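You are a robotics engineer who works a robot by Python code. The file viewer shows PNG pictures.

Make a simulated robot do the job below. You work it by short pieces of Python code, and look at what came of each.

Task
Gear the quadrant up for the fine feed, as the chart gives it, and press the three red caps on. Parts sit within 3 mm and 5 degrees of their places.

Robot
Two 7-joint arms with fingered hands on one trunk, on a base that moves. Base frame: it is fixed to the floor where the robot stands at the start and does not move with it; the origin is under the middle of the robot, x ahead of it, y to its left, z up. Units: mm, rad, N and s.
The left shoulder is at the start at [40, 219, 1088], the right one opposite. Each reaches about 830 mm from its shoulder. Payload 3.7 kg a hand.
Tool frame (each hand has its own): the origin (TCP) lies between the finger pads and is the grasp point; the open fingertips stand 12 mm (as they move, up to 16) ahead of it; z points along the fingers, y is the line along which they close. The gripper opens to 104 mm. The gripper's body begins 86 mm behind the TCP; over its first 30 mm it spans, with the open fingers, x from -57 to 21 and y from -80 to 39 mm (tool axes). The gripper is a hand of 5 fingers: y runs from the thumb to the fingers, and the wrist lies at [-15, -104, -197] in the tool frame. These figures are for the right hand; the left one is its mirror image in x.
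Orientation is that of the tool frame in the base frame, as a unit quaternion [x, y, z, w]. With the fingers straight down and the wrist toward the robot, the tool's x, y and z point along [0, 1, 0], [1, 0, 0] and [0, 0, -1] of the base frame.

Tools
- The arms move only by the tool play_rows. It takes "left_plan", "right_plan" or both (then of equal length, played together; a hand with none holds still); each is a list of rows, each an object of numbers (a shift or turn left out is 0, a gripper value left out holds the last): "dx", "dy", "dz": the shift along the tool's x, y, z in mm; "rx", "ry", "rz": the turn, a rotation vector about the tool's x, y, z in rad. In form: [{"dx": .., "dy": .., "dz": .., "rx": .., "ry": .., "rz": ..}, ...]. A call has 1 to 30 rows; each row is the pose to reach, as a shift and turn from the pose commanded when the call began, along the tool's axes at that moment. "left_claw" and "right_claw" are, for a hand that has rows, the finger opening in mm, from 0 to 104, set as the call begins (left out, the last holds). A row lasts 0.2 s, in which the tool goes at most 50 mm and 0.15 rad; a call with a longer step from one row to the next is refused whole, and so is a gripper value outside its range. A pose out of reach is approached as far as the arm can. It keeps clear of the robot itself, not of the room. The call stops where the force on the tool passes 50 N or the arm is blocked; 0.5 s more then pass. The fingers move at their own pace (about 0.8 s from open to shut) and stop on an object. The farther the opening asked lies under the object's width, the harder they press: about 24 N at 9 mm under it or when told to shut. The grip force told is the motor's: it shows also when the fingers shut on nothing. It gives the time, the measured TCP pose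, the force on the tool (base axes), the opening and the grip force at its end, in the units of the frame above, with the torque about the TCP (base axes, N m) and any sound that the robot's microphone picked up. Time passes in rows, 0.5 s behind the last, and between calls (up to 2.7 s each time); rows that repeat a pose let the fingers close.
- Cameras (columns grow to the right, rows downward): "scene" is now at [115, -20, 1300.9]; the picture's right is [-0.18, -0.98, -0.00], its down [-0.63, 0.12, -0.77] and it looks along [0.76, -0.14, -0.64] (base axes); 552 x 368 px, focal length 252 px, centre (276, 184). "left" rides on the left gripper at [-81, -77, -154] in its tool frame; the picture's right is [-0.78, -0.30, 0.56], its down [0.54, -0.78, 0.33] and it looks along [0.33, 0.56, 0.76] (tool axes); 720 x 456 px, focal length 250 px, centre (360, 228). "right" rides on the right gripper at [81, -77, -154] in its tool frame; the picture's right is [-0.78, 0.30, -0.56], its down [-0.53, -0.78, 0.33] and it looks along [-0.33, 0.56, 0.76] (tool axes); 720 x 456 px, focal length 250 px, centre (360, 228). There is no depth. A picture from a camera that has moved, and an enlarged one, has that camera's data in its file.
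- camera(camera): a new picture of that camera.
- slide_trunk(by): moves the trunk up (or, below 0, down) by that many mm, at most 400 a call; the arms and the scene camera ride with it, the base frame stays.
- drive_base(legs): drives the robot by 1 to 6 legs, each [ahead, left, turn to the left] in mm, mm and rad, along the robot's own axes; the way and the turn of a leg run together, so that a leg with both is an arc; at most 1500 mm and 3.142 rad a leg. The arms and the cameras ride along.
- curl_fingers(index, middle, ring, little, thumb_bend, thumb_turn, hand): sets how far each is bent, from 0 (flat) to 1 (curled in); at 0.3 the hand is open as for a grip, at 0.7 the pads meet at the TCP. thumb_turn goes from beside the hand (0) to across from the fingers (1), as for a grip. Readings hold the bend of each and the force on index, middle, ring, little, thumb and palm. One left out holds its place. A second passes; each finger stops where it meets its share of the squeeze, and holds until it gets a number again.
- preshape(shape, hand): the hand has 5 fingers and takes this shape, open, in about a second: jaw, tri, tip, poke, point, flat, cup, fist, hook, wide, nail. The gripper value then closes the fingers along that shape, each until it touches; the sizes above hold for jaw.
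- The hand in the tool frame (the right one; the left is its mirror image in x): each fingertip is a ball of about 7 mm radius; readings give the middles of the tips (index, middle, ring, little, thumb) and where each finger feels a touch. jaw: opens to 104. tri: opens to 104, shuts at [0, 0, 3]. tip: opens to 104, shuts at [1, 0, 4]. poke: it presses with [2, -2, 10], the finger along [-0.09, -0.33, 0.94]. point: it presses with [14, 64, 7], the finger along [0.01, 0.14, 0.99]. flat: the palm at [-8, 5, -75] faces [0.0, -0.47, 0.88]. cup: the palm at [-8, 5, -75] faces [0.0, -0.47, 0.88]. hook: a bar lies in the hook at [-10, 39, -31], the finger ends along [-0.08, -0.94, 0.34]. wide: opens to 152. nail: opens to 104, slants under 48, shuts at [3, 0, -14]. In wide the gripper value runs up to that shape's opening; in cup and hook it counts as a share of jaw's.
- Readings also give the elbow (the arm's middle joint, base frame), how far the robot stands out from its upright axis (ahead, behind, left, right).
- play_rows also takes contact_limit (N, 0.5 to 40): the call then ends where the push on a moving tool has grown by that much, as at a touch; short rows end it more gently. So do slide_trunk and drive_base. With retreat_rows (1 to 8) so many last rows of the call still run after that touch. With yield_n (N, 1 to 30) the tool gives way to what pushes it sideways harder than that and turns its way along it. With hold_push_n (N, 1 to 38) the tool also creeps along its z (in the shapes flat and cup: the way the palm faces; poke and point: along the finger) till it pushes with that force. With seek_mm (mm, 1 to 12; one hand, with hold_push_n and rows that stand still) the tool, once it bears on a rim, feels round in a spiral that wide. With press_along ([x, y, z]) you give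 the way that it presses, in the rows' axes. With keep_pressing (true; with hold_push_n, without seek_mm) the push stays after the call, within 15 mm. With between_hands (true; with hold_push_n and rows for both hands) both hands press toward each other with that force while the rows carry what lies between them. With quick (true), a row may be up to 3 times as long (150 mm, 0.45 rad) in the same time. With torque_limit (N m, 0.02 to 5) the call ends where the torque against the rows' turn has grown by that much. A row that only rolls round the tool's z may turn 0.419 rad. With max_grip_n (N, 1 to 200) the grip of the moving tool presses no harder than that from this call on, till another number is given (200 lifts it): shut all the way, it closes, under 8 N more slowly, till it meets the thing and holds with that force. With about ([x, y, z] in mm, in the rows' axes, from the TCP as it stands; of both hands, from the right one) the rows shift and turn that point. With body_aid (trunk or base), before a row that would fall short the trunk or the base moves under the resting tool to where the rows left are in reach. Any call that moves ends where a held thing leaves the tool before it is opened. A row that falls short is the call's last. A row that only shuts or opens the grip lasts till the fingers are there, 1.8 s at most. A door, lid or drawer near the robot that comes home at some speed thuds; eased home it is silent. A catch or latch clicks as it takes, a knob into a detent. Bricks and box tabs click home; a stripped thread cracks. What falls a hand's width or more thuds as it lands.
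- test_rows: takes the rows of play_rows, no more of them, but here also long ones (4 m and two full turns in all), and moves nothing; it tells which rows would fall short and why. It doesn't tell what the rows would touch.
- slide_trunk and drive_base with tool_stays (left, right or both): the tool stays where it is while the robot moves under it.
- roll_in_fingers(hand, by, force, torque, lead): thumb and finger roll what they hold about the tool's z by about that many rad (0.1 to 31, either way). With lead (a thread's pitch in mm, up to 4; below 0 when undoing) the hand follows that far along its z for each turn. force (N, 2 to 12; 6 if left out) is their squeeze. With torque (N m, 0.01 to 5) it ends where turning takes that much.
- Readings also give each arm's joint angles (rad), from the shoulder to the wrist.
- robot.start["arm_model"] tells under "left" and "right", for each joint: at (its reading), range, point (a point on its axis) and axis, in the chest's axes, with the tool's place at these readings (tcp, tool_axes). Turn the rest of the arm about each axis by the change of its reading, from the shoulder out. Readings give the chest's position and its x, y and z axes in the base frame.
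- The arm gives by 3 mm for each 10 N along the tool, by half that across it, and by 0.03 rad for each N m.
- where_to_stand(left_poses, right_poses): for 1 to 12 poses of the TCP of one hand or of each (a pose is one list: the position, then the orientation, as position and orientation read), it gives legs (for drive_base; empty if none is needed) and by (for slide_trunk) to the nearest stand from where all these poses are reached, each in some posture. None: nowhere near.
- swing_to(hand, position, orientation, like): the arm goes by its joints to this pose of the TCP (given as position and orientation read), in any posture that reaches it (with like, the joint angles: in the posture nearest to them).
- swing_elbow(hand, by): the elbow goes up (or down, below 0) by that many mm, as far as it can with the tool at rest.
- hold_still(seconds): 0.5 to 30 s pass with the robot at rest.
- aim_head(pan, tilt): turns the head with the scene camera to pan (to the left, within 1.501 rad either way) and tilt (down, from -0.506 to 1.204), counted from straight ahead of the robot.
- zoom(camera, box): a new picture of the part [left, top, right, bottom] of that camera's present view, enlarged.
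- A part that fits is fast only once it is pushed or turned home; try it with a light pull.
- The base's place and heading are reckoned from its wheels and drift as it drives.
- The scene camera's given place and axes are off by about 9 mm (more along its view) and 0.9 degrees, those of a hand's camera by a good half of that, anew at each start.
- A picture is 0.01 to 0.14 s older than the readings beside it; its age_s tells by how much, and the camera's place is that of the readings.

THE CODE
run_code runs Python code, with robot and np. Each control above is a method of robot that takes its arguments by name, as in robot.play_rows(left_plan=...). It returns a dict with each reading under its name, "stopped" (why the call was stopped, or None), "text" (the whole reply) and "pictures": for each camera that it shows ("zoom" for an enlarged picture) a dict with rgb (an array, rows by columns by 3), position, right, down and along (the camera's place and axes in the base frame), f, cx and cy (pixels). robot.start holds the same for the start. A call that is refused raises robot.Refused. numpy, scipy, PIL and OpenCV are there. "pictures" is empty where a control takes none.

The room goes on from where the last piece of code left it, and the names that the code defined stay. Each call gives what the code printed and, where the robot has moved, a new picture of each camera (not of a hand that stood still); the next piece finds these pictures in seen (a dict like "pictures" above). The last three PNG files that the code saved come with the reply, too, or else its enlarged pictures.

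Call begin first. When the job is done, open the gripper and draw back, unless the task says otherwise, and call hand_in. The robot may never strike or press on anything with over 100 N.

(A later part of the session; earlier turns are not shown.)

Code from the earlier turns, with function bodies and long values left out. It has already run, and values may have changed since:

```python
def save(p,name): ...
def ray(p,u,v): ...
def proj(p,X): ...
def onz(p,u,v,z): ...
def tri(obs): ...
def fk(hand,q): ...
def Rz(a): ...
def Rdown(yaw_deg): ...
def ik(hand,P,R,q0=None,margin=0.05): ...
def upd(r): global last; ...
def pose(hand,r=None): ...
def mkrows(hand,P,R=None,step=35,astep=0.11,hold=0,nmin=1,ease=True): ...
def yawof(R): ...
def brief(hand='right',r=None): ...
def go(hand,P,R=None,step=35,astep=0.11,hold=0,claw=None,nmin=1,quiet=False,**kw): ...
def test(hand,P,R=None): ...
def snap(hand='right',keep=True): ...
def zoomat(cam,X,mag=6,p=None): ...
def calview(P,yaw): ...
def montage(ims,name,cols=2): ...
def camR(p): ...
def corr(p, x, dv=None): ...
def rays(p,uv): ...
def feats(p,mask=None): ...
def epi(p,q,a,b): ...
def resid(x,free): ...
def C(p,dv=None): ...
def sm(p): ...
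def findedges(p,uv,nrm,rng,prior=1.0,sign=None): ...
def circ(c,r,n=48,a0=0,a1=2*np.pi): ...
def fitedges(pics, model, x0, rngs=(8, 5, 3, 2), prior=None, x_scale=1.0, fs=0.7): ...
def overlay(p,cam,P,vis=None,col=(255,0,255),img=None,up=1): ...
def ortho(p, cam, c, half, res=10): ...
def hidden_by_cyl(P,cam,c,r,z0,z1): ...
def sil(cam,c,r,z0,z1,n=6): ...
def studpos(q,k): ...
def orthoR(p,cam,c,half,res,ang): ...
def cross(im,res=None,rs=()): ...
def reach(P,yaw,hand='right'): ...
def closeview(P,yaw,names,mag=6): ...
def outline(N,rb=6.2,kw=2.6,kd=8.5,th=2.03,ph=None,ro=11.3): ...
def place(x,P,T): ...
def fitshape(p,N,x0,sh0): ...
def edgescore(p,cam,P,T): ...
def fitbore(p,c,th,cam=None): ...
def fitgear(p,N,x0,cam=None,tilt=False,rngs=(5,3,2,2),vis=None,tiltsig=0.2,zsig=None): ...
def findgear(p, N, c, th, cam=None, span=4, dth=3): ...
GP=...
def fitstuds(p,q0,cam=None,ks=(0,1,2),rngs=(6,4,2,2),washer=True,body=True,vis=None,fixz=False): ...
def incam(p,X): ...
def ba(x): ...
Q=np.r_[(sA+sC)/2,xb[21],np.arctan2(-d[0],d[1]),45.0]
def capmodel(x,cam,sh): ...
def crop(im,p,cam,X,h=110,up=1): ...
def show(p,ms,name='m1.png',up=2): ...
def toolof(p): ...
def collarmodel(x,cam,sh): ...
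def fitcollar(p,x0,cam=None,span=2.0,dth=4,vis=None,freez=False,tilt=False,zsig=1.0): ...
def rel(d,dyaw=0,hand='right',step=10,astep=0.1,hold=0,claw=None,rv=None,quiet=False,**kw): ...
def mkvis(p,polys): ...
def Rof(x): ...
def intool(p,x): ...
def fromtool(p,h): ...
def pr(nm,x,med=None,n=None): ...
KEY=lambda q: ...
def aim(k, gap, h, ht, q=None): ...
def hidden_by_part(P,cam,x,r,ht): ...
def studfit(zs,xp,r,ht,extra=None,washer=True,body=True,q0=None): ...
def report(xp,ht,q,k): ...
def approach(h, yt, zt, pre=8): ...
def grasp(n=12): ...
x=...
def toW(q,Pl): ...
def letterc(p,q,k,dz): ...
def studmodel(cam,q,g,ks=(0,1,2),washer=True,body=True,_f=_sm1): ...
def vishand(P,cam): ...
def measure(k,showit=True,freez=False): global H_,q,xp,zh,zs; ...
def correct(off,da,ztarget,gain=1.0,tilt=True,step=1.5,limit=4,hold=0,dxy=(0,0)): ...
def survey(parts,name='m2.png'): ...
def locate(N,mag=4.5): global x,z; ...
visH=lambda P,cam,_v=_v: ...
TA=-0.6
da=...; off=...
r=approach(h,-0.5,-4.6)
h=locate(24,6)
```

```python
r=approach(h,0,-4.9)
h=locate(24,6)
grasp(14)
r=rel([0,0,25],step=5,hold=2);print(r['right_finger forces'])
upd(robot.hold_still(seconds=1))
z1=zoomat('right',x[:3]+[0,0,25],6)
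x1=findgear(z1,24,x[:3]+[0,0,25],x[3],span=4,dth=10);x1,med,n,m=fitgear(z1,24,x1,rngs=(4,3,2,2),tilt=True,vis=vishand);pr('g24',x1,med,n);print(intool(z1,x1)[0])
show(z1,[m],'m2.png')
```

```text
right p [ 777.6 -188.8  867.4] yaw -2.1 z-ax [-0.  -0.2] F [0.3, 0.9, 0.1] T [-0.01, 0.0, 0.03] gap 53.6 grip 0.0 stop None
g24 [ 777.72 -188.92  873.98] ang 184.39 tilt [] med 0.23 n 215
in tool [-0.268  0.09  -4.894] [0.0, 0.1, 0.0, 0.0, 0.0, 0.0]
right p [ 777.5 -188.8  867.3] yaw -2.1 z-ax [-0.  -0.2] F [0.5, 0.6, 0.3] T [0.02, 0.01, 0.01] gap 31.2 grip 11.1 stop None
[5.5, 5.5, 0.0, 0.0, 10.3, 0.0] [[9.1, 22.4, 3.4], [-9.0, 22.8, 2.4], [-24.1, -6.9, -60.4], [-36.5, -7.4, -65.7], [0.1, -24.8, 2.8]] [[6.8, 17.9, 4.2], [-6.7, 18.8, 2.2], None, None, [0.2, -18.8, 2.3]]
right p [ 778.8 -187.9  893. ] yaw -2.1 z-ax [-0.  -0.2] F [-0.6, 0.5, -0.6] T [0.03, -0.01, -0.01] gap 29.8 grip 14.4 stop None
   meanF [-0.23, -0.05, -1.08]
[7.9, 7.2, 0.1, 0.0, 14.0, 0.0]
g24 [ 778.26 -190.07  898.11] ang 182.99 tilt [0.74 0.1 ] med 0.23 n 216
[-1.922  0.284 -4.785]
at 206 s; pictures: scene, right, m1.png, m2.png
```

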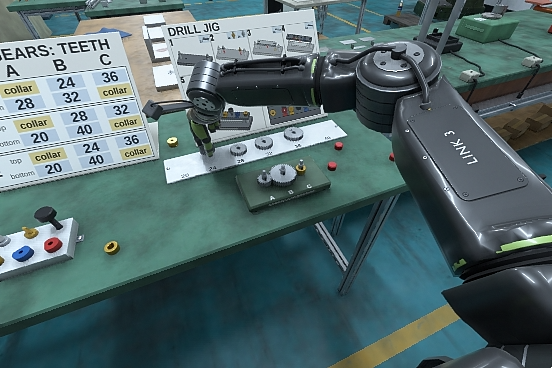

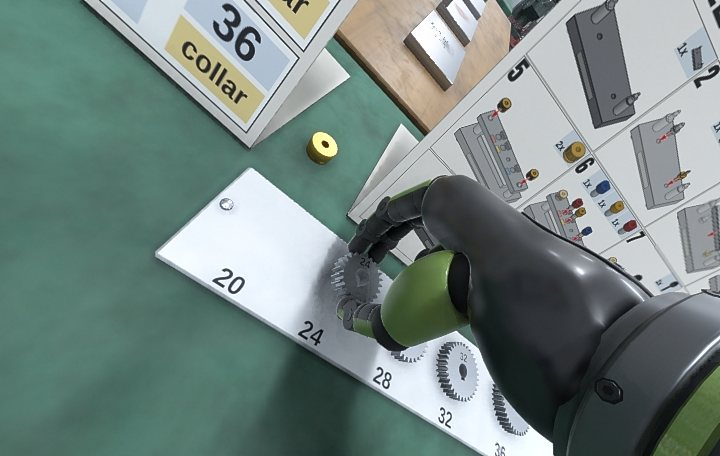

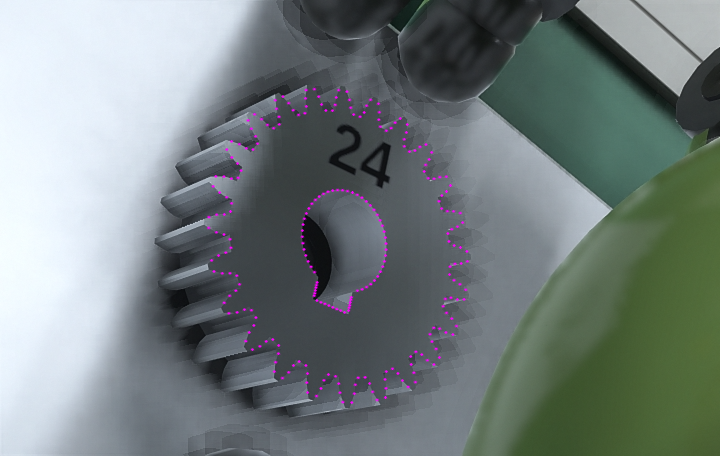

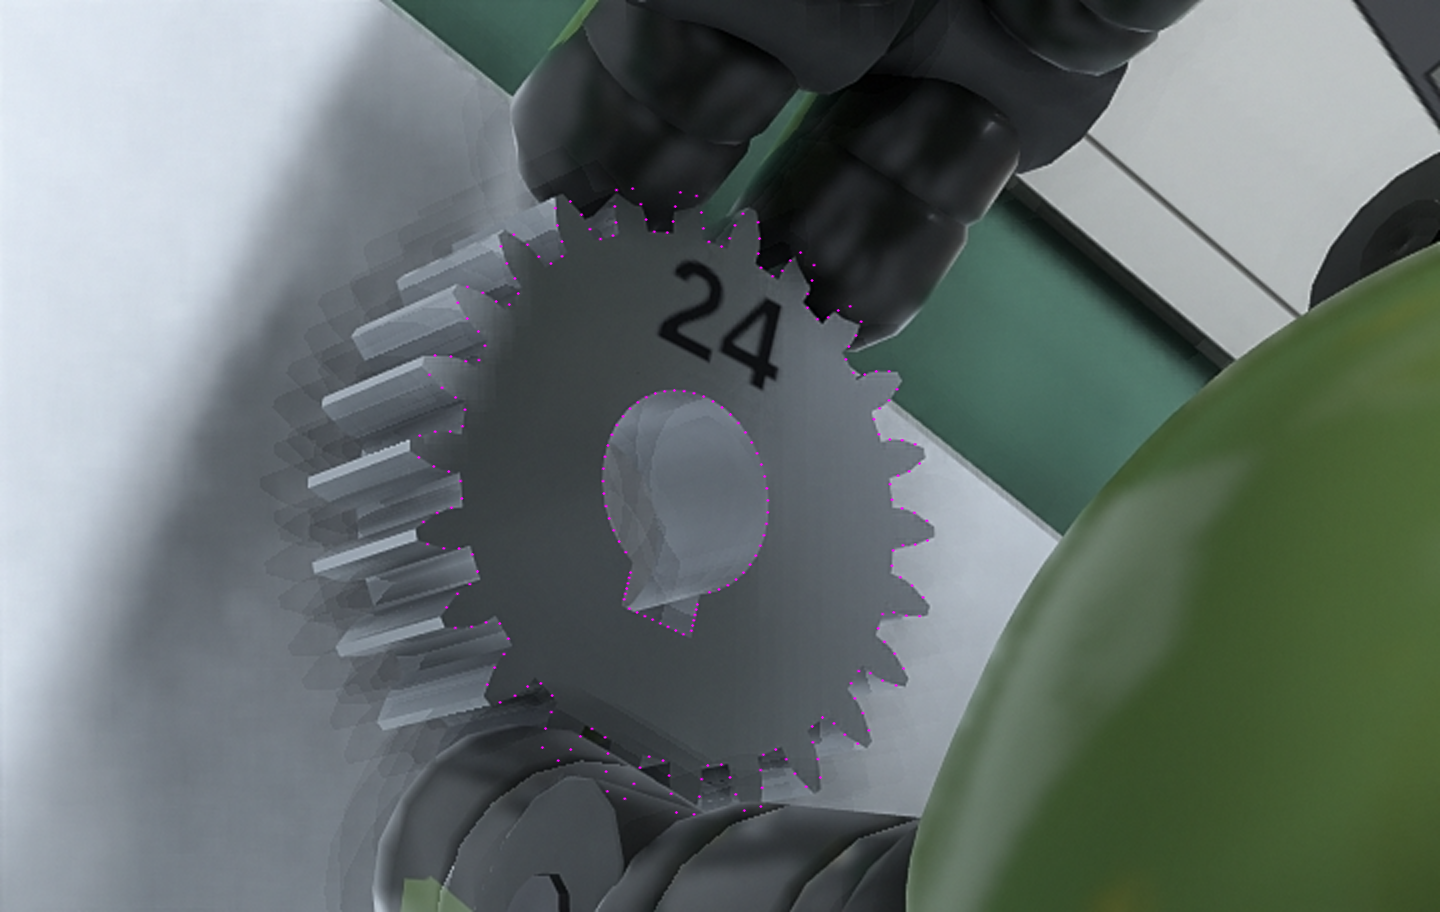

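```python
_v=mkvis(z1,[[(250,50),(262,98),(290,112),(330,118),(365,105),(395,135),(425,180),(490,130),(520,60),(520,0),(280,0)],[(180,456),(195,400),(230,365),(275,358),(320,378),(350,398),(460,405),(460,456)]])
visH=lambda P,cam,_v=_v:_v(P,cam)&vishand(P,cam)
def lowerlayer(P,cam): return vishand(P,cam)&~hidden_by_cyl(P,cam,studpos(Q,1),33,Q[2]-35,Q[2]-21.5)&~hidden_by_cyl(P,cam,studpos(Q,0),18,Q[2]-35,Q[2]-21.5)
H_=intool(z1,x1);CUR=dict(N=24,r=19.5,ht=12.0,washer=(),body=(),extra=lowerlayer)
P,R=aim(1,12,H_,12);print(P,yawof(R))
rel([-15,0,70],step=15)
go('right',P+[0,0,25],R,step=20,astep=0.09)
go('right',P,R,step=10,hold=2)
off,da=measure(1)
correct(off,da,3,step=3);off,da=measure(1)
if np.linalg.norm(off[:2])<1.8:
    correct(off,da,-7.3);off,da=measure(1)
    correct(off,da,-8.4,gain=0.7,step=0.5,hold=1);off,da=measure(1)
```

```text
[ 598.95 -303.88  938.89] -13.663372678090175
right p [ 763.5 -186.5  963.6] yaw -2.1 z-ax [-0.  -0.2] F [-0.1, 0.7, -0.6] T [0.03, 0.0, 0.01] gap 29.3 grip 14.2 stop None
right p [ 597.  -306.3  963.9] yaw -13.6 z-ax [ 0.3 -1.1] F [0.6, -0.9, -0.9] T [0.0, 0.0, 0.02] gap 29.3 grip 14.1 stop None
right p [ 600.7 -303.8  937.6] yaw -13.7 z-ax [-0.3 -0.7] F [-0.4, 0.3, -0.8] T [0.0, 0.0, -0.01] gap 29.3 grip 14.1 stop None
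part [ 599.21 -304.49  943.25] ang 170.07 tilt [-0.29  0.54] med 0.17 n 203
  in tool [-1.11  0.26 -4.93] ang -93.90
studs [ 597.65 -305.09  919.72] -8.62 0.12 217  meanF [-0.02, 0.09, -0.33] fing [6.8, 8.0, 0.0, 0.1, 13.1, 0.0]
offset of underside from stud [ 1.44  0.54 11.53] angle err -1.31 tilt [-0.29  0.54]
right p [ 598.2 -304.9  929.1] yaw -12.7 z-ax [ 0.3 -0.6] F [-0.6, 0.4, -0.8] T [0.03, -0.01, 0.01] gap 29.2 grip 14.1 stop None
part [ 598.18 -306.61  934.49] ang 171.42 tilt [-0.14 -0.09] med 0.15 n 203
  in tool [-1.22  0.3  -4.9 ] ang -94.17
studs [ 598.15 -306.48  919.88] -8.57 0.13 216  meanF [0.02, 0.36, -0.78] fing [6.7, 8.3, 0.0, 0.0, 13.2, 0.1]
offset of underside from stud [ 0.05 -0.15  2.61] angle err -0.01 tilt [-0.14 -0.09]
right p [ 597.9 -303.6  919.9] yaw -12.7 z-ax [ 0.3 -0.6] F [-0.3, -0.1, -1.4] T [-0.01, 0.01, 0.0] gap 29.2 grip 13.8 stop None
part [ 597.85 -304.17  923.81] ang 171.47 tilt [-0.09  0.01] med 0.14 n 200
  in tool [-1.23  0.31 -4.88] ang -94.17
studs [ 598.21 -304.53  919.15] -8.54 0.1 213  meanF [-0.11, 0.0, -0.98] fing [6.8, 8.3, 0.1, 0.0, 13.3, 0.0]
offset of underside from stud [-0.36  0.34 -7.34] angle err 0.01 tilt [-0.09  0.01]
right p [ 598.9 -305.3  919. ] yaw -12.7 z-ax [ 0.3 -0.6] F [0.0, 0.9, -0.3] T [0.03, -0.02, 0.01] gap 29.2 grip 14.0 stop None
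part [ 598.41 -306.37  922.97] ang 171.48 tilt [-0.13  0.02] med 0.14 n 198
  in tool [-1.23  0.31 -4.88] ang -94.17
studs [ 598.28 -306.09  919.57] -8.51 0.13 214  meanF [0.14, 0.09, -0.69] fing [6.7, 8.3, 0.1, 0.0, 13.3, 0.0]
offset of underside from stud [ 0.12 -0.31 -8.59] angle err -0.01 tilt [-0.13  0.02]
at 217 s; pictures: scene, right, m1.png
```

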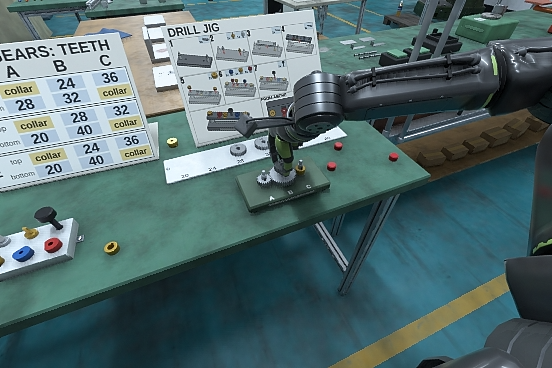

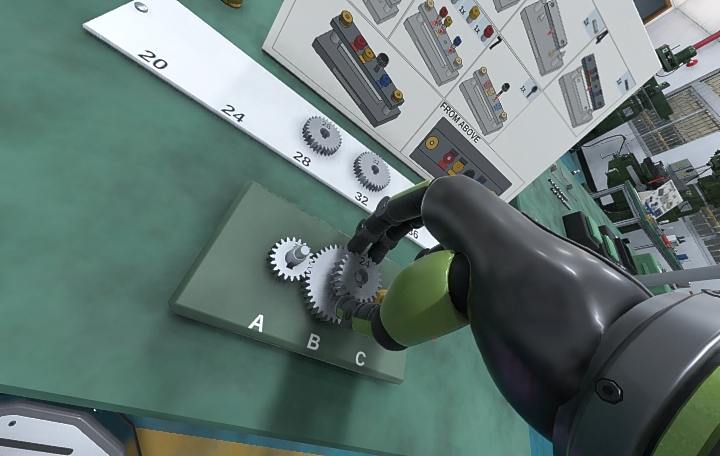

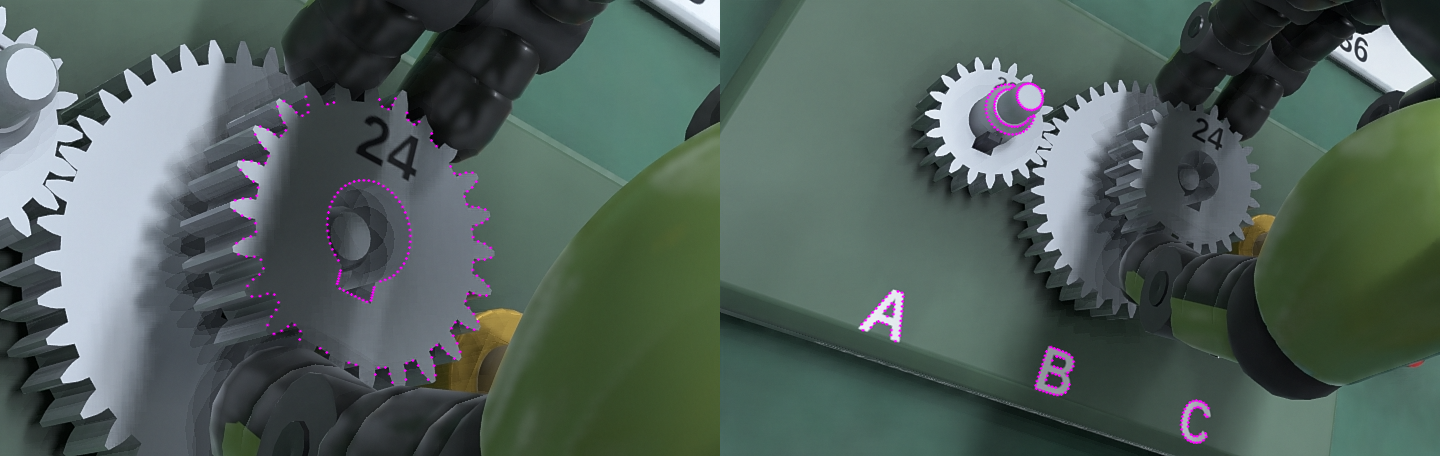

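```python
r=correct(off,da,-23.3,gain=0.6,tilt=False,step=0.6,limit=4);off,da=measure(1)
```

```text
right p [ 597.5 -304.9  903.7] yaw -12.7 z-ax [ 0.5 -0.6] F [0.5, -2.1, 1.0] T [0.0, 0.06, 0.01] gap 30.8 grip 13.7 stop None
part [ 598.89 -304.78  909.92] ang 171.03 tilt [ 0.05 -0.04] med 0.16 n 188
  in tool [-1.44  0.23 -5.39] ang -93.84
studs [ 598.93 -305.05  920.47] -8.66 0.13 264  meanF [0.19, -2.03, 1.41] fing [8.4, 9.5, 0.0, 0.0, 16.1, 0.0]
offset of underside from stud [ -0.03   0.27 -22.54] angle err -0.30 tilt [ 0.05 -0.04]
at 223 s; pictures: scene, right, m1.png
```

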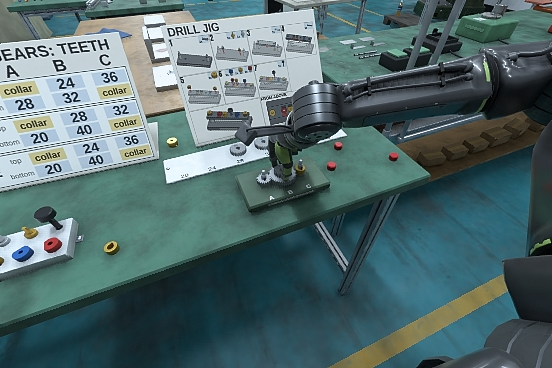

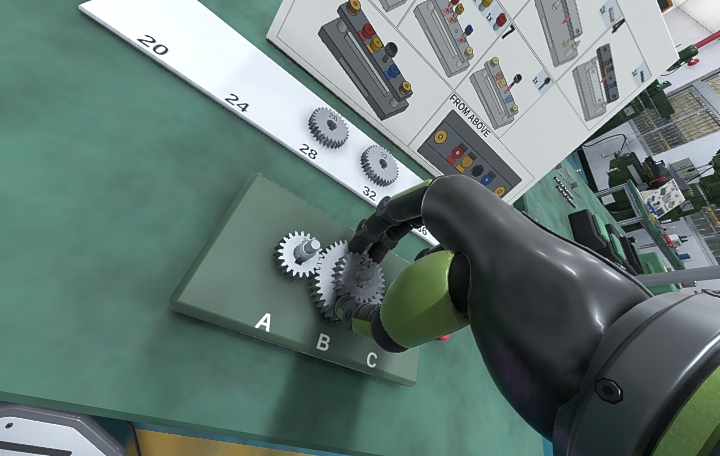

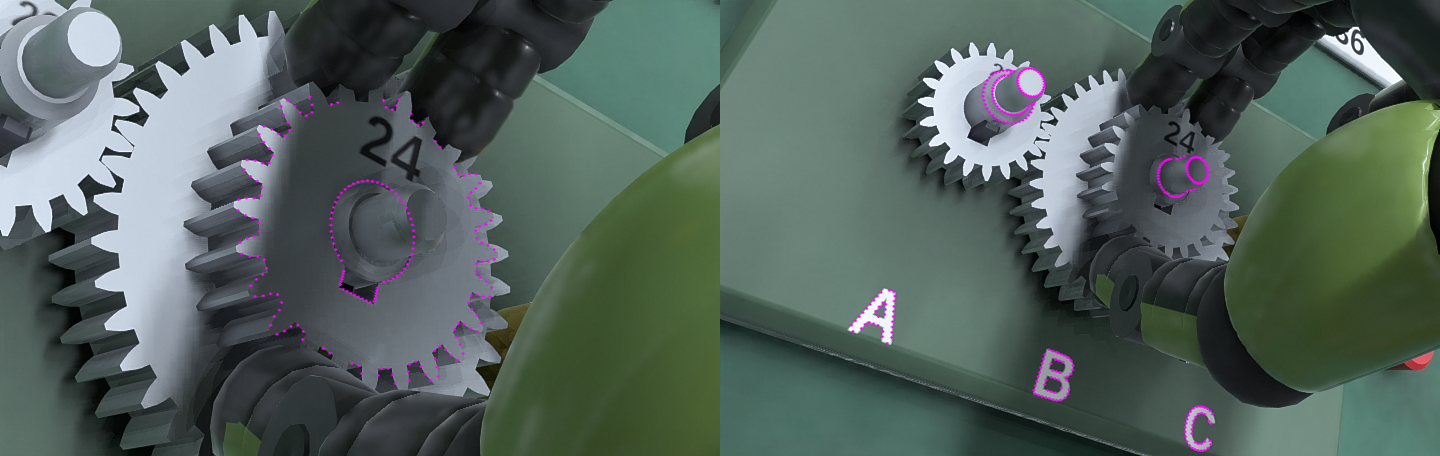

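```python
r=rel([0,-0.3,0.4],quiet=True)
r=upd(robot.play_rows(right_plan=[{}]*3,right_claw=52));brief()
r=rel([0,0,35],step=8,contact_limit=5)
r=rel([0,0,25],step=20)
go('right',[600,-385,965],Rdown(-25),hold=2,claw=69)
o=survey([(0,20,0),(1,40,0),(1,24,1),(2,0,0)])
go('right',[715,-430,965],Rdown(-3))
go('right',[745,-435,935],Rdown(-3),step=20,contact_limit=5)
go('right',[746,-435,900],Rdown(-3),step=12,hold=2,contact_limit=5)
GP[36][3]-=0.007
h=locate(36)
```

```text
right p [ 598.8 -302.2  904.1] yaw -12.7 z-ax [ 0.3 -0.6] F [0.7, -0.3, 0.0] T [-0.01, 0.0, -0.02] gap 52.7 grip 0.1 stop None
right p [ 598.3 -304.8  938.1] yaw -12.7 z-ax [ 0.3 -0.6] F [0.0, -0.5, 0.8] T [-0.03, -0.02, -0.02] gap 52.7 grip 0.0 stop None
right p [ 597.3 -303.6  964.3] yaw -12.7 z-ax [ 0.3 -0.6] F [-0.2, 0.7, -0.7] T [0.01, 0.03, 0.01] gap 52.7 grip 0.0 stop None
right p [ 602.1 -386.1  962.3] yaw -24.9 z-ax [-0.2  0.5] F [0.2, -0.8, 0.0] T [-0.01, -0.01, 0.01] gap 67.3 grip 0.0 stop None
studs [ 598.018 -305.285  919.035] -8.628543501175718 0.1050177882271908 339
gear 20 med 0.13 n 194 offset of underside from stud [  0.13  -0.19 -34.42] angle err 1.71 tilt [-0.11 -0.16]
gear 40 med 0.08 n 320 offset of underside from stud [  0.02   0.25 -34.06] angle err -0.61 tilt [ 0.1  -0.02]
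gear 24 med 0.10 n 230 offset of underside from stud [ -0.05   0.22 -22.61] angle err 0.06 tilt [ 0.1 -0. ]
right p [ 713.6 -431.2  966.3] yaw -2.9 z-ax [0.1 0.1] F [-0.9, 0.0, 0.3] T [-0.01, -0.02, 0.01] gap 67.3 grip 0.1 stop None
right p [ 746.1 -432.2  936.5] yaw -3.0 z-ax [-0.2 -0.5] F [-0.3, 0.4, 0.5] T [0.04, -0.01, -0.01] gap 67.3 grip 0.0 stop None
right p [ 745.8 -436.   899.2] yaw -2.9 z-ax [0.1 0.1] F [-0.5, 0.1, -0.3] T [0.05, 0.01, -0.03] gap 67.3 grip 0.0 stop None
g36 [ 746.61 -435.4   872.97] ang 182.70 tilt [] med 0.11 n 330
in tool [ 0.712  0.909 26.132] [0.0, 0.0, 0.1, 0.1, 0.1, 0.0]
at 235 s; pictures: scene, right, m2.png, m1.png
```

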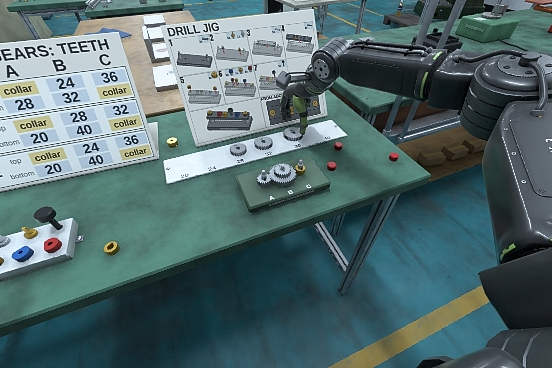

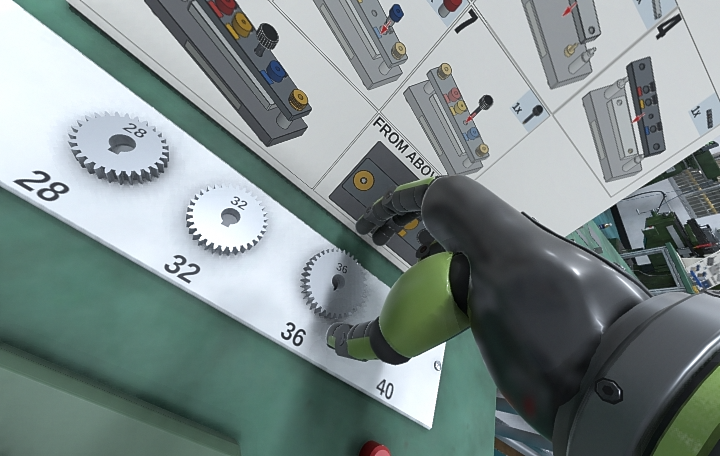

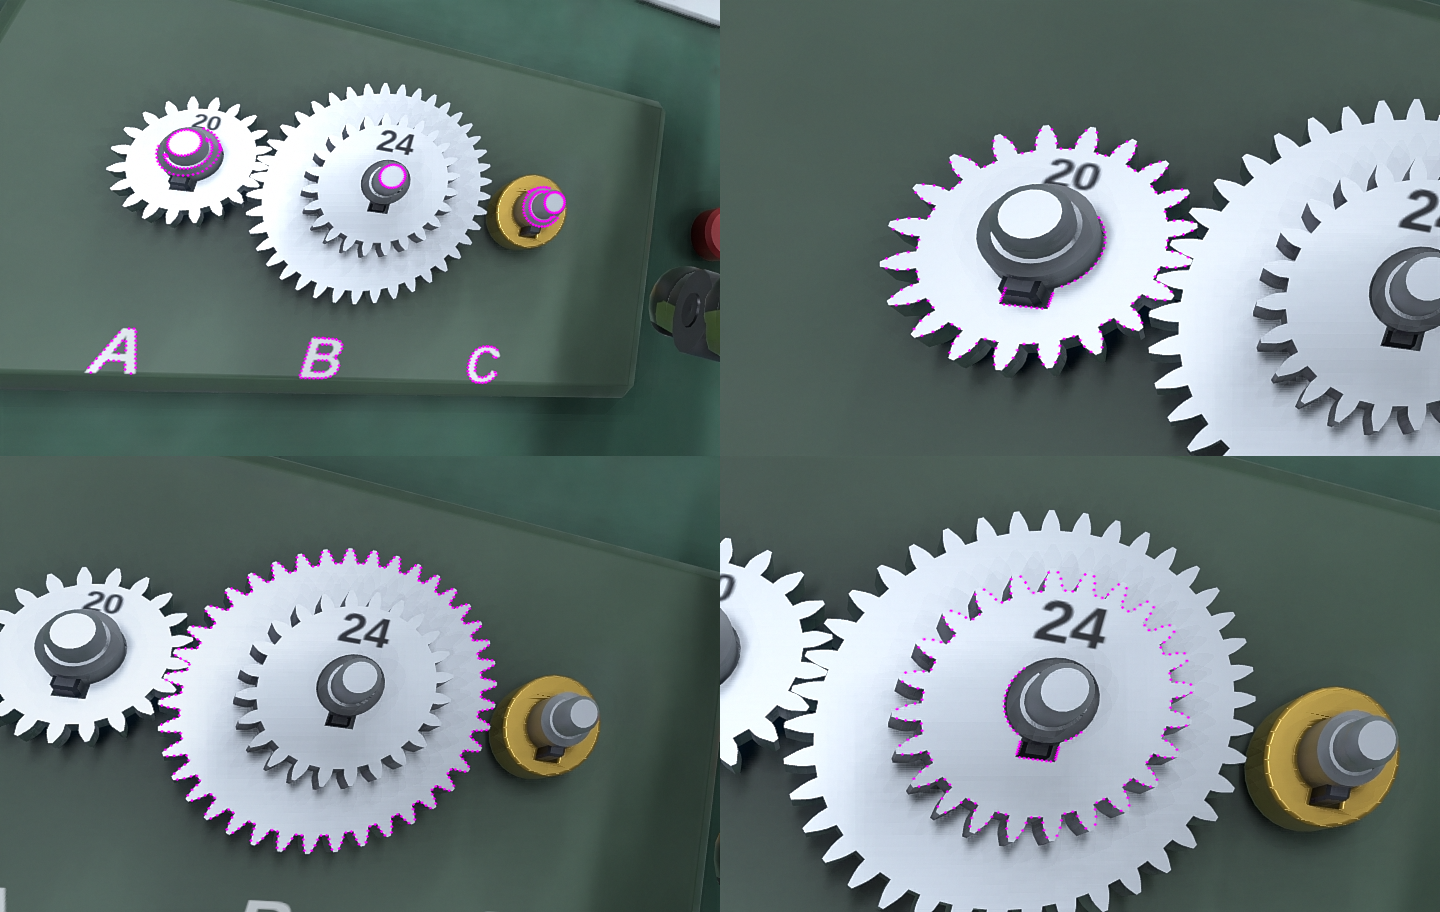

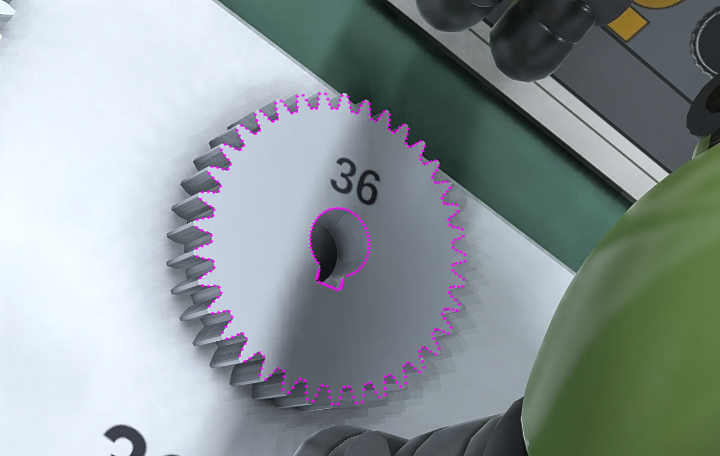

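```python
r=approach(h,-0.3,-4.7)
h=locate(36)
if np.linalg.norm(h-[0,-.3,-4.8])>1.0:
    r=approach(h,-0.3,-4.8);h=locate(36)
if np.linalg.norm(h-[0,-.3,-4.8])<2.0:
    grasp(14)
    r=rel([0,0,25],step=5,hold=2);print(r['right_finger forces'])
    upd(robot.hold_still(seconds=1))
    z1=zoomat('right',x[:3]+[0,0,25],4.5)
    x1=findgear(z1,36,x[:3]+[0,0,25],x[3],span=4,dth=10);x1,med,n,m=fitgear(z1,36,x1,rngs=(4,3,2,2),tilt=True,vis=vishand);pr('g36',x1,med,n);print(intool(z1,x1)[0])
    show(z1,[m],'m2.png')
```

```text
right p [ 747.5 -436.2  868.5] yaw -3.1 z-ax [0.1 0.1] F [-0.5, -0.1, 0.2] T [0.01, 0.01, -0.01] gap 67.3 grip 0.1 stop None
g36 [ 746.89 -436.03  872.72] ang 182.71 tilt [] med 0.11 n 293
in tool [-0.143 -0.305 -5.044] [0.1, 0.1, 0.0, 0.0, 0.0, 0.0]
right p [ 747.7 -436.   868.8] yaw -3.0 z-ax [ 0.2 -0. ] F [-0.1, 0.0, 0.1] T [-0.03, 0.01, 0.03] gap 48.7 grip 14.1 stop None
[6.8, 7.2, 0.1, 0.0, 13.1, 0.0] [[10.0, 31.6, 4.0], [-9.5, 33.0, 4.4], [-23.7, -5.3, -63.6], [-35.6, -7.0, -68.7], [0.6, -33.5, 2.6]] [[7.5, 27.4, 3.9], [-8.5, 28.3, 3.8], None, None, [-0.7, -27.8, 3.3]]
right p [ 748.2 -434.4  894.2] yaw -2.9 z-ax [0.2 0.3] F [0.0, 0.0, -1.7] T [0.02, -0.01, -0.02] gap 48.5 grip 13.4 stop None
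   meanF [-0.02, 0.0, -1.85]
[6.7, 7.0, 0.0, 0.0, 13.3, 0.0]
g36 [ 748.71 -434.8   898.42] ang 184.23 tilt [ 1.05 -0.34] med 0.11 n 270
[-1.067  0.168 -4.596]
at 243 s; pictures: scene, right, m1.png, m2.png
```

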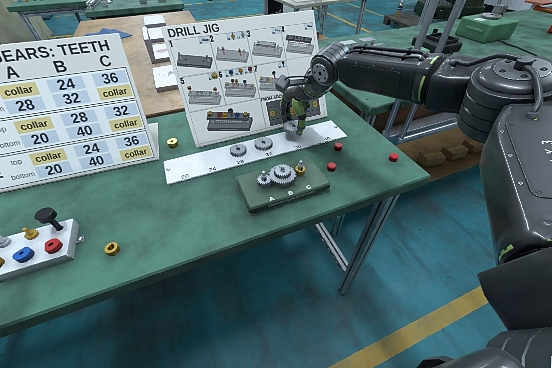

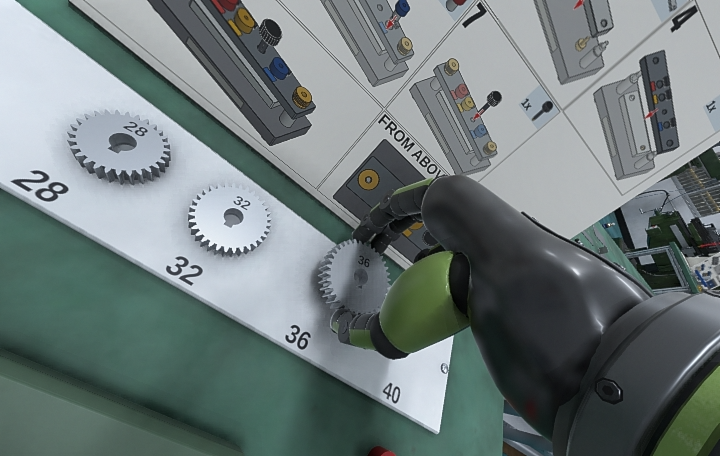

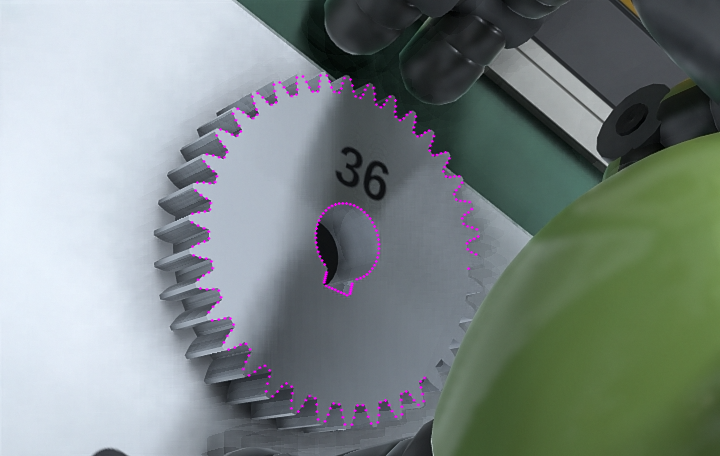

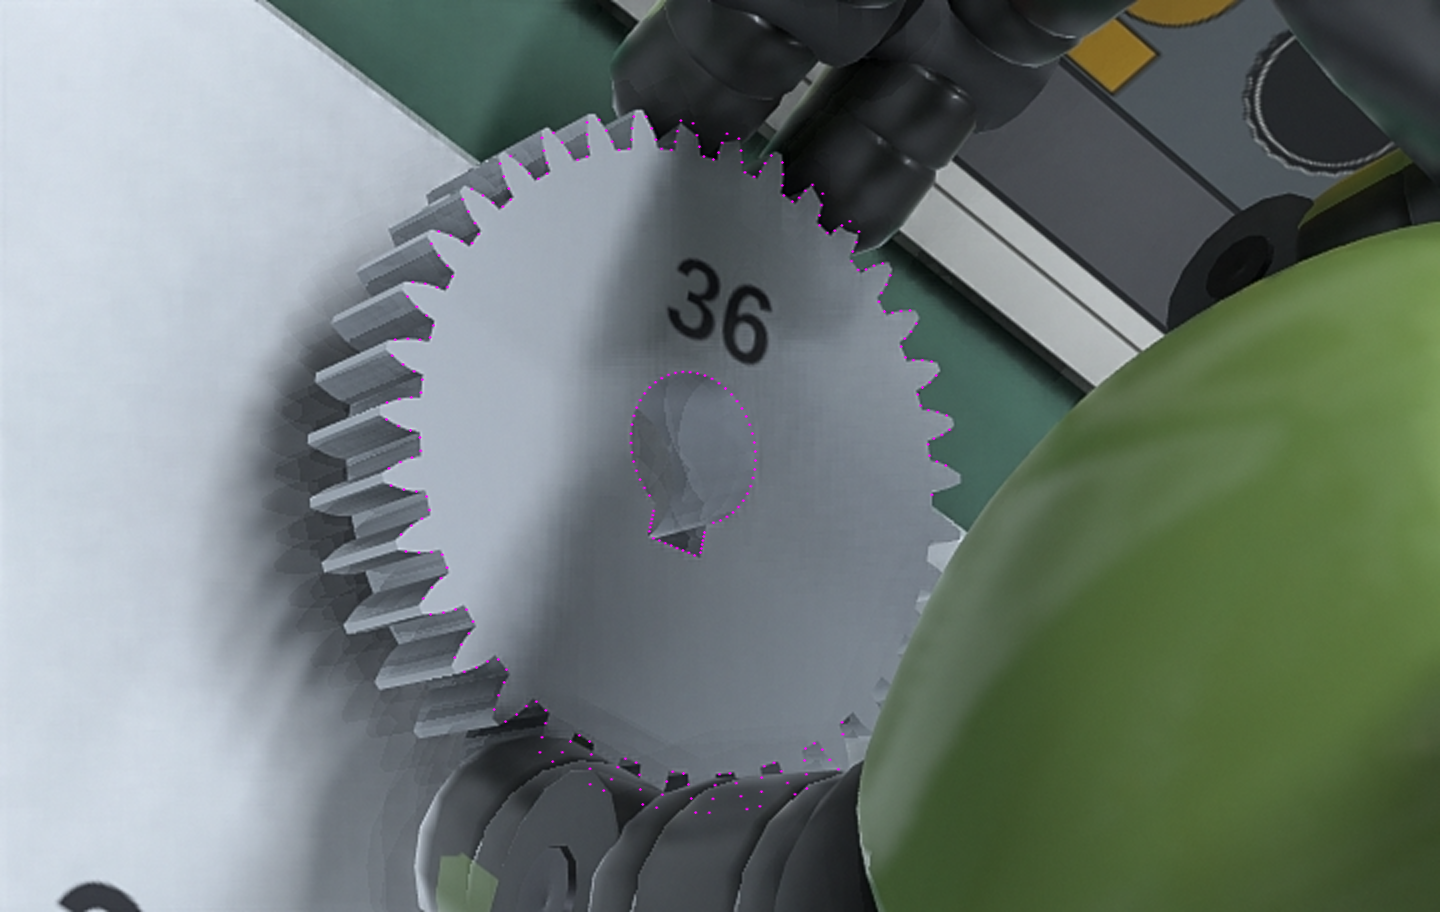

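```python
_v=mkvis(z1,[[(300,30),(310,55),(335,65),(365,80),(395,85),(410,110),(435,130),(480,90),(530,40),(530,0),(320,0)],[(200,456),(210,400),(240,365),(280,362),(310,380),(335,392),(420,380),(440,456)]])
visH=lambda P,cam,_v=_v:_v(P,cam)&vishand(P,cam)
def layers2(P,cam): return lowerlayer(P,cam)&~hidden_by_cyl(P,cam,studpos(Q,1),20,Q[2]-23,Q[2]-10.4)
H_=intool(z1,x1);CUR=dict(N=36,r=28.5,ht=12.0,washer=(),body=(),extra=layers2)
P,R=aim(2,12,H_,12);print(P,yawof(R))
rel([-15,0,70],step=15)
go('right',P+[0,0,25],R,step=20,astep=0.09)
go('right',P,R,step=10,hold=2)
off,da=measure(2)
correct(off,da,3,step=3);off,da=measure(2)
if np.linalg.norm(off[:2])<1.8:
    correct(off,da,-7.0);off,da=measure(2)
    correct(off,da,-8.2,gain=0.7,step=0.5,hold=1);off,da=measure(2)
```

```text
[ 592.199 -349.22   939.097] -15.858207103769448
right p [ 730.4 -434.4  964.9] yaw -3.0 z-ax [0.2 0.3] F [0.4, 0.1, -1.7] T [-0.03, -0.01, -0.03] gap 48.2 grip 13.9 stop None
right p [ 595.2 -348.7  963.2] yaw -15.8 z-ax [-0.1 -1. ] F [-0.3, 0.3, -2.2] T [-0.03, 0.02, 0.04] gap 48.1 grip 14.2 stop None
right p [ 590.1 -349.8  939.6] yaw -16.1 z-ax [-0.5 -0.4] F [-0.2, -0.1, -2.1] T [0.0, 0.01, -0.03] gap 48.1 grip 14.3 stop None
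part [ 590.02 -349.99  944.87] ang 171.41 tilt [0.43 0.26] med 0.10 n 240
  in tool [-1.15  0.13 -4.5 ] ang -97.50
studs [ 598.11 -305.46  920.56] -8.66 0.16 296  meanF [-0.44, 0.27, -1.71] fing [6.8, 7.3, 0.0, 0.0, 13.8, 0.0]
offset of underside from stud [-1.36  0.05 12.31] angle err 0.07 tilt [0.43 0.26]
right p [ 593.  -350.1  929.1] yaw -15.9 z-ax [-0.1 -0.6] F [-0.2, -0.2, -1.9] T [-0.01, 0.0, -0.05] gap 48.1 grip 13.9 stop None
part [ 591.11 -350.77  932.68] ang 171.59 tilt [ 0.25 -0.17] med 0.08 n 238
  in tool [-1.16  0.13 -4.5 ] ang -97.51
studs [ 597.91 -305.46  919.1 ] -8.54 0.14 268  meanF [0.11, -0.38, -2.22] fing [6.8, 7.2, 0.0, 0.0, 13.9, 0.1]
offset of underside from stud [-0.09 -0.76  1.59] angle err 0.13 tilt [ 0.25 -0.17]
right p [ 591.8 -348.3  920.9] yaw -15.8 z-ax [-0.2 -1.2] F [0.0, -0.9, -2.5] T [-0.02, 0.02, -0.01] gap 48.1 grip 14.5 stop None
part [ 592.03 -350.24  926.45] ang 171.56 tilt [-0.24  0.1 ] med 0.08 n 236
  in tool [-1.17  0.13 -4.49] ang -97.51
studs [ 598.7  -305.51  920.88] -8.54 0.2 294  meanF [-0.34, 0.13, -2.11] fing [6.8, 7.4, 0.0, 0.0, 13.8, 0.0]
offset of underside from stud [-0.02 -0.28 -6.43] angle err 0.10 tilt [-0.24  0.1 ]
right p [ 591.8 -348.8  918.5] yaw -16.2 z-ax [-0.3 -0.9] F [-0.1, -0.6, -2.0] T [0.0, 0.02, 0.02] gap 48.1 grip 13.9 stop None
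part [ 592.89 -350.57  923.02] ang 171.21 tilt [ 0.16 -0.13] med 0.08 n 240
  in tool [-1.16  0.13 -4.5 ] ang -97.51
studs [ 599.37 -305.65  919.42] -8.6 0.16 267  meanF [-0.32, 0.21, -1.72] fing [6.8, 7.3, 0.0, 0.0, 13.8, 0.0]
offset of underside from stud [ 0.28 -0.39 -8.4 ] angle err -0.18 tilt [ 0.16 -0.13]
at 254 s; pictures: scene, right, m1.png
```

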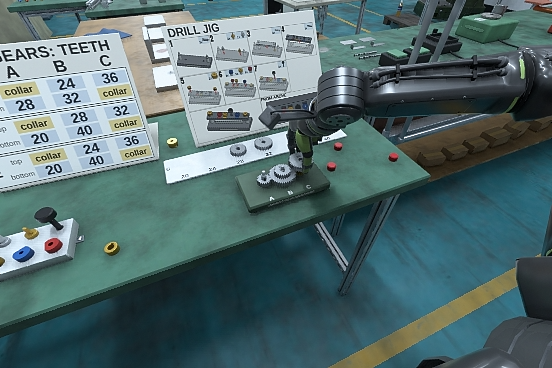

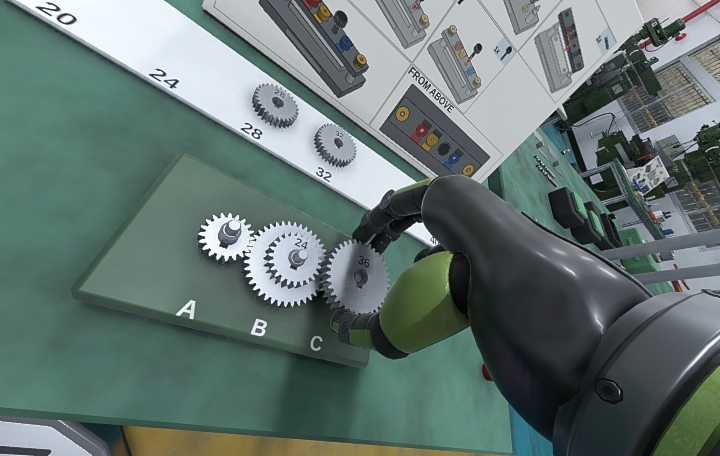

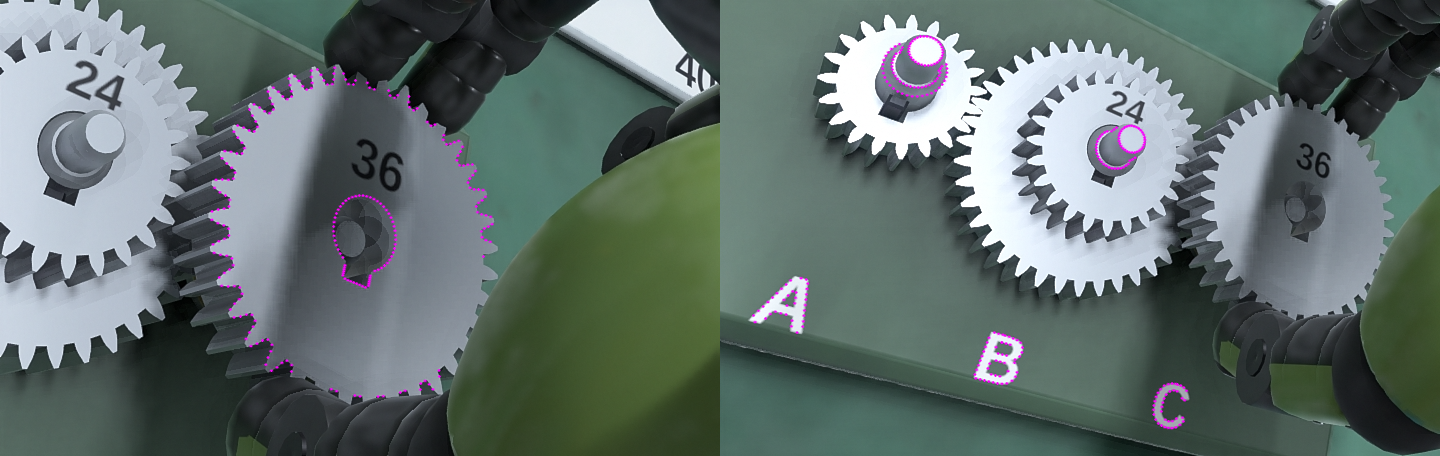

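```python
correct(off,da,-9.2,gain=0.7,tilt=False,step=0.3,hold=1,dxy=(0,-0.1));off,da=measure(2)
r=correct(off,da,-13,gain=0.5,tilt=False,step=0.3,limit=3,dxy=(0,-0.1));off,da=measure(2)
```

```text
right p [ 593.1 -348.4  918. ] yaw -16.2 z-ax [-0.3 -0.9] F [0.6, -1.0, -1.5] T [0.03, 0.02, -0.03] gap 48.1 grip 13.8 stop None
part [ 593.28 -349.91  923.18] ang 171.16 tilt [0.17 0.03] med 0.08 n 244
  in tool [-1.16  0.13 -4.5 ] ang -97.52
studs [ 598.74 -305.07  920.43] -8.67 0.15 299  meanF [-0.11, 0.01, -2.09] fing [6.8, 7.2, 0.0, 0.1, 13.9, 0.0]
offset of underside from stud [ 1.32 -0.33 -9.25] angle err -0.17 tilt [0.17 0.03]
right p [ 591.5 -348.7  914.5] yaw -15.7 z-ax [-0.4 -0.8] F [0.8, -0.7, -1.7] T [0.03, 0.03, -0.03] gap 48.2 grip 13.8 stop None
part [ 592.44 -349.75  919.06] ang 170.91 tilt [-0.81  0.5 ] med 0.09 n 245
  in tool [-0.66 -0.03 -4.76] ang -96.73
studs [ 599.27 -305.68  919.61] -8.65 0.14 302  meanF [0.21, -0.25, -2.02] fing [7.3, 8.1, 0.0, 0.1, 14.8, 0.0]
offset of underside from stud [ -0.17   0.25 -12.54] angle err -0.44 tilt [-0.81  0.5 ]
at 259 s; pictures: scene, right, m1.png
```

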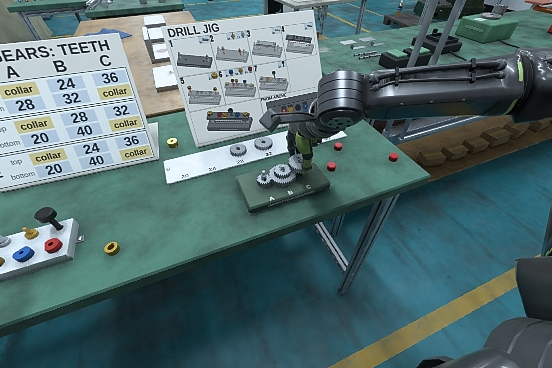

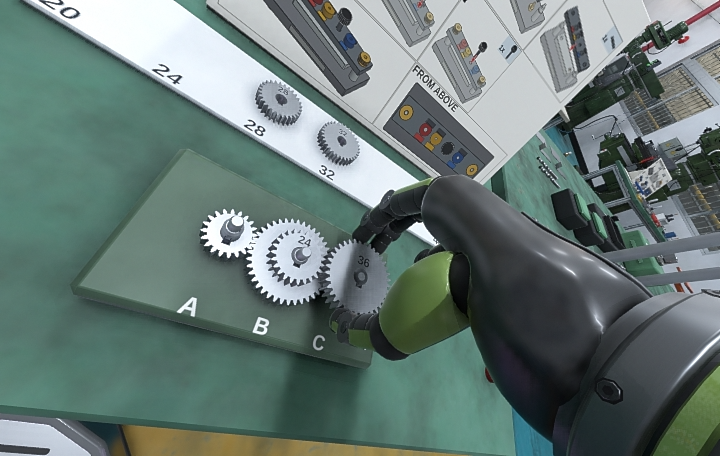

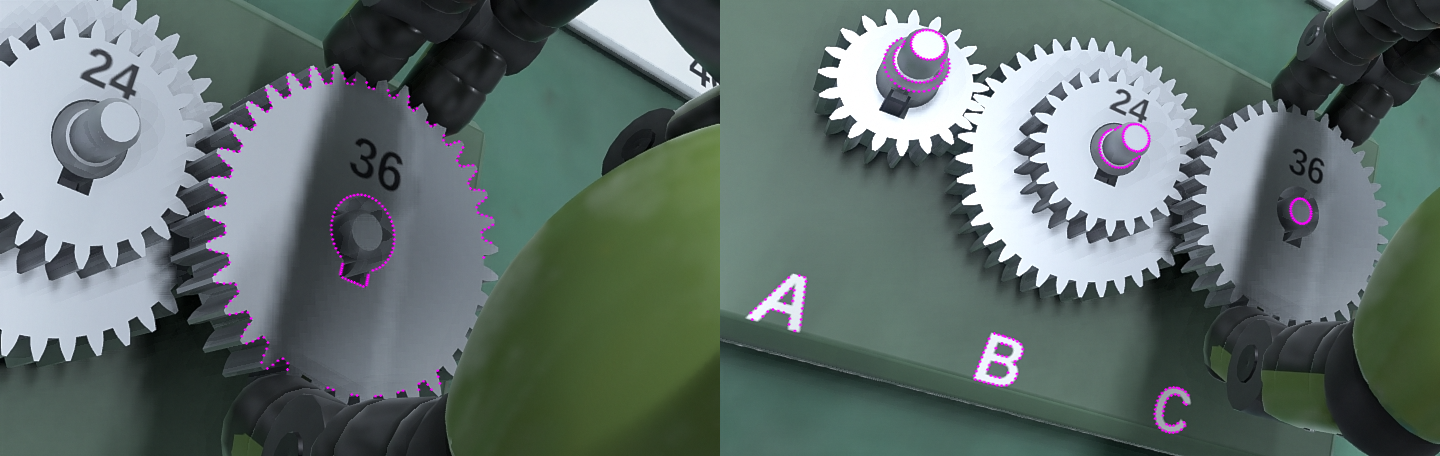

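```python
r=rel([0,0,-23.3-off[2]],step=0.5,contact_limit=4);off,da=measure(2)
```

```text
right p [ 591.3 -350.   904.7] yaw -15.7 z-ax [-0.2 -0.9] F [2.0, 0.7, -0.3] T [0.0, -0.03, 0.01] gap 48.7 grip 13.7 stop None
part [ 590.89 -350.51  910.26] ang 171.35 tilt [ 0.12 -0.03] med 0.09 n 226
  in tool [-0.89  0.07 -5.14] ang -97.22
studs [ 597.92 -305.98  920.12] -8.73 0.17 308  meanF [1.23, 0.47, 1.99] fing [7.6, 8.5, 0.0, 0.1, 14.3, 0.0]
offset of underside from stud [ -0.19  -0.02 -21.85] angle err 0.08 tilt [ 0.12 -0.03]
at 264 s; pictures: scene, right, m1.png
```

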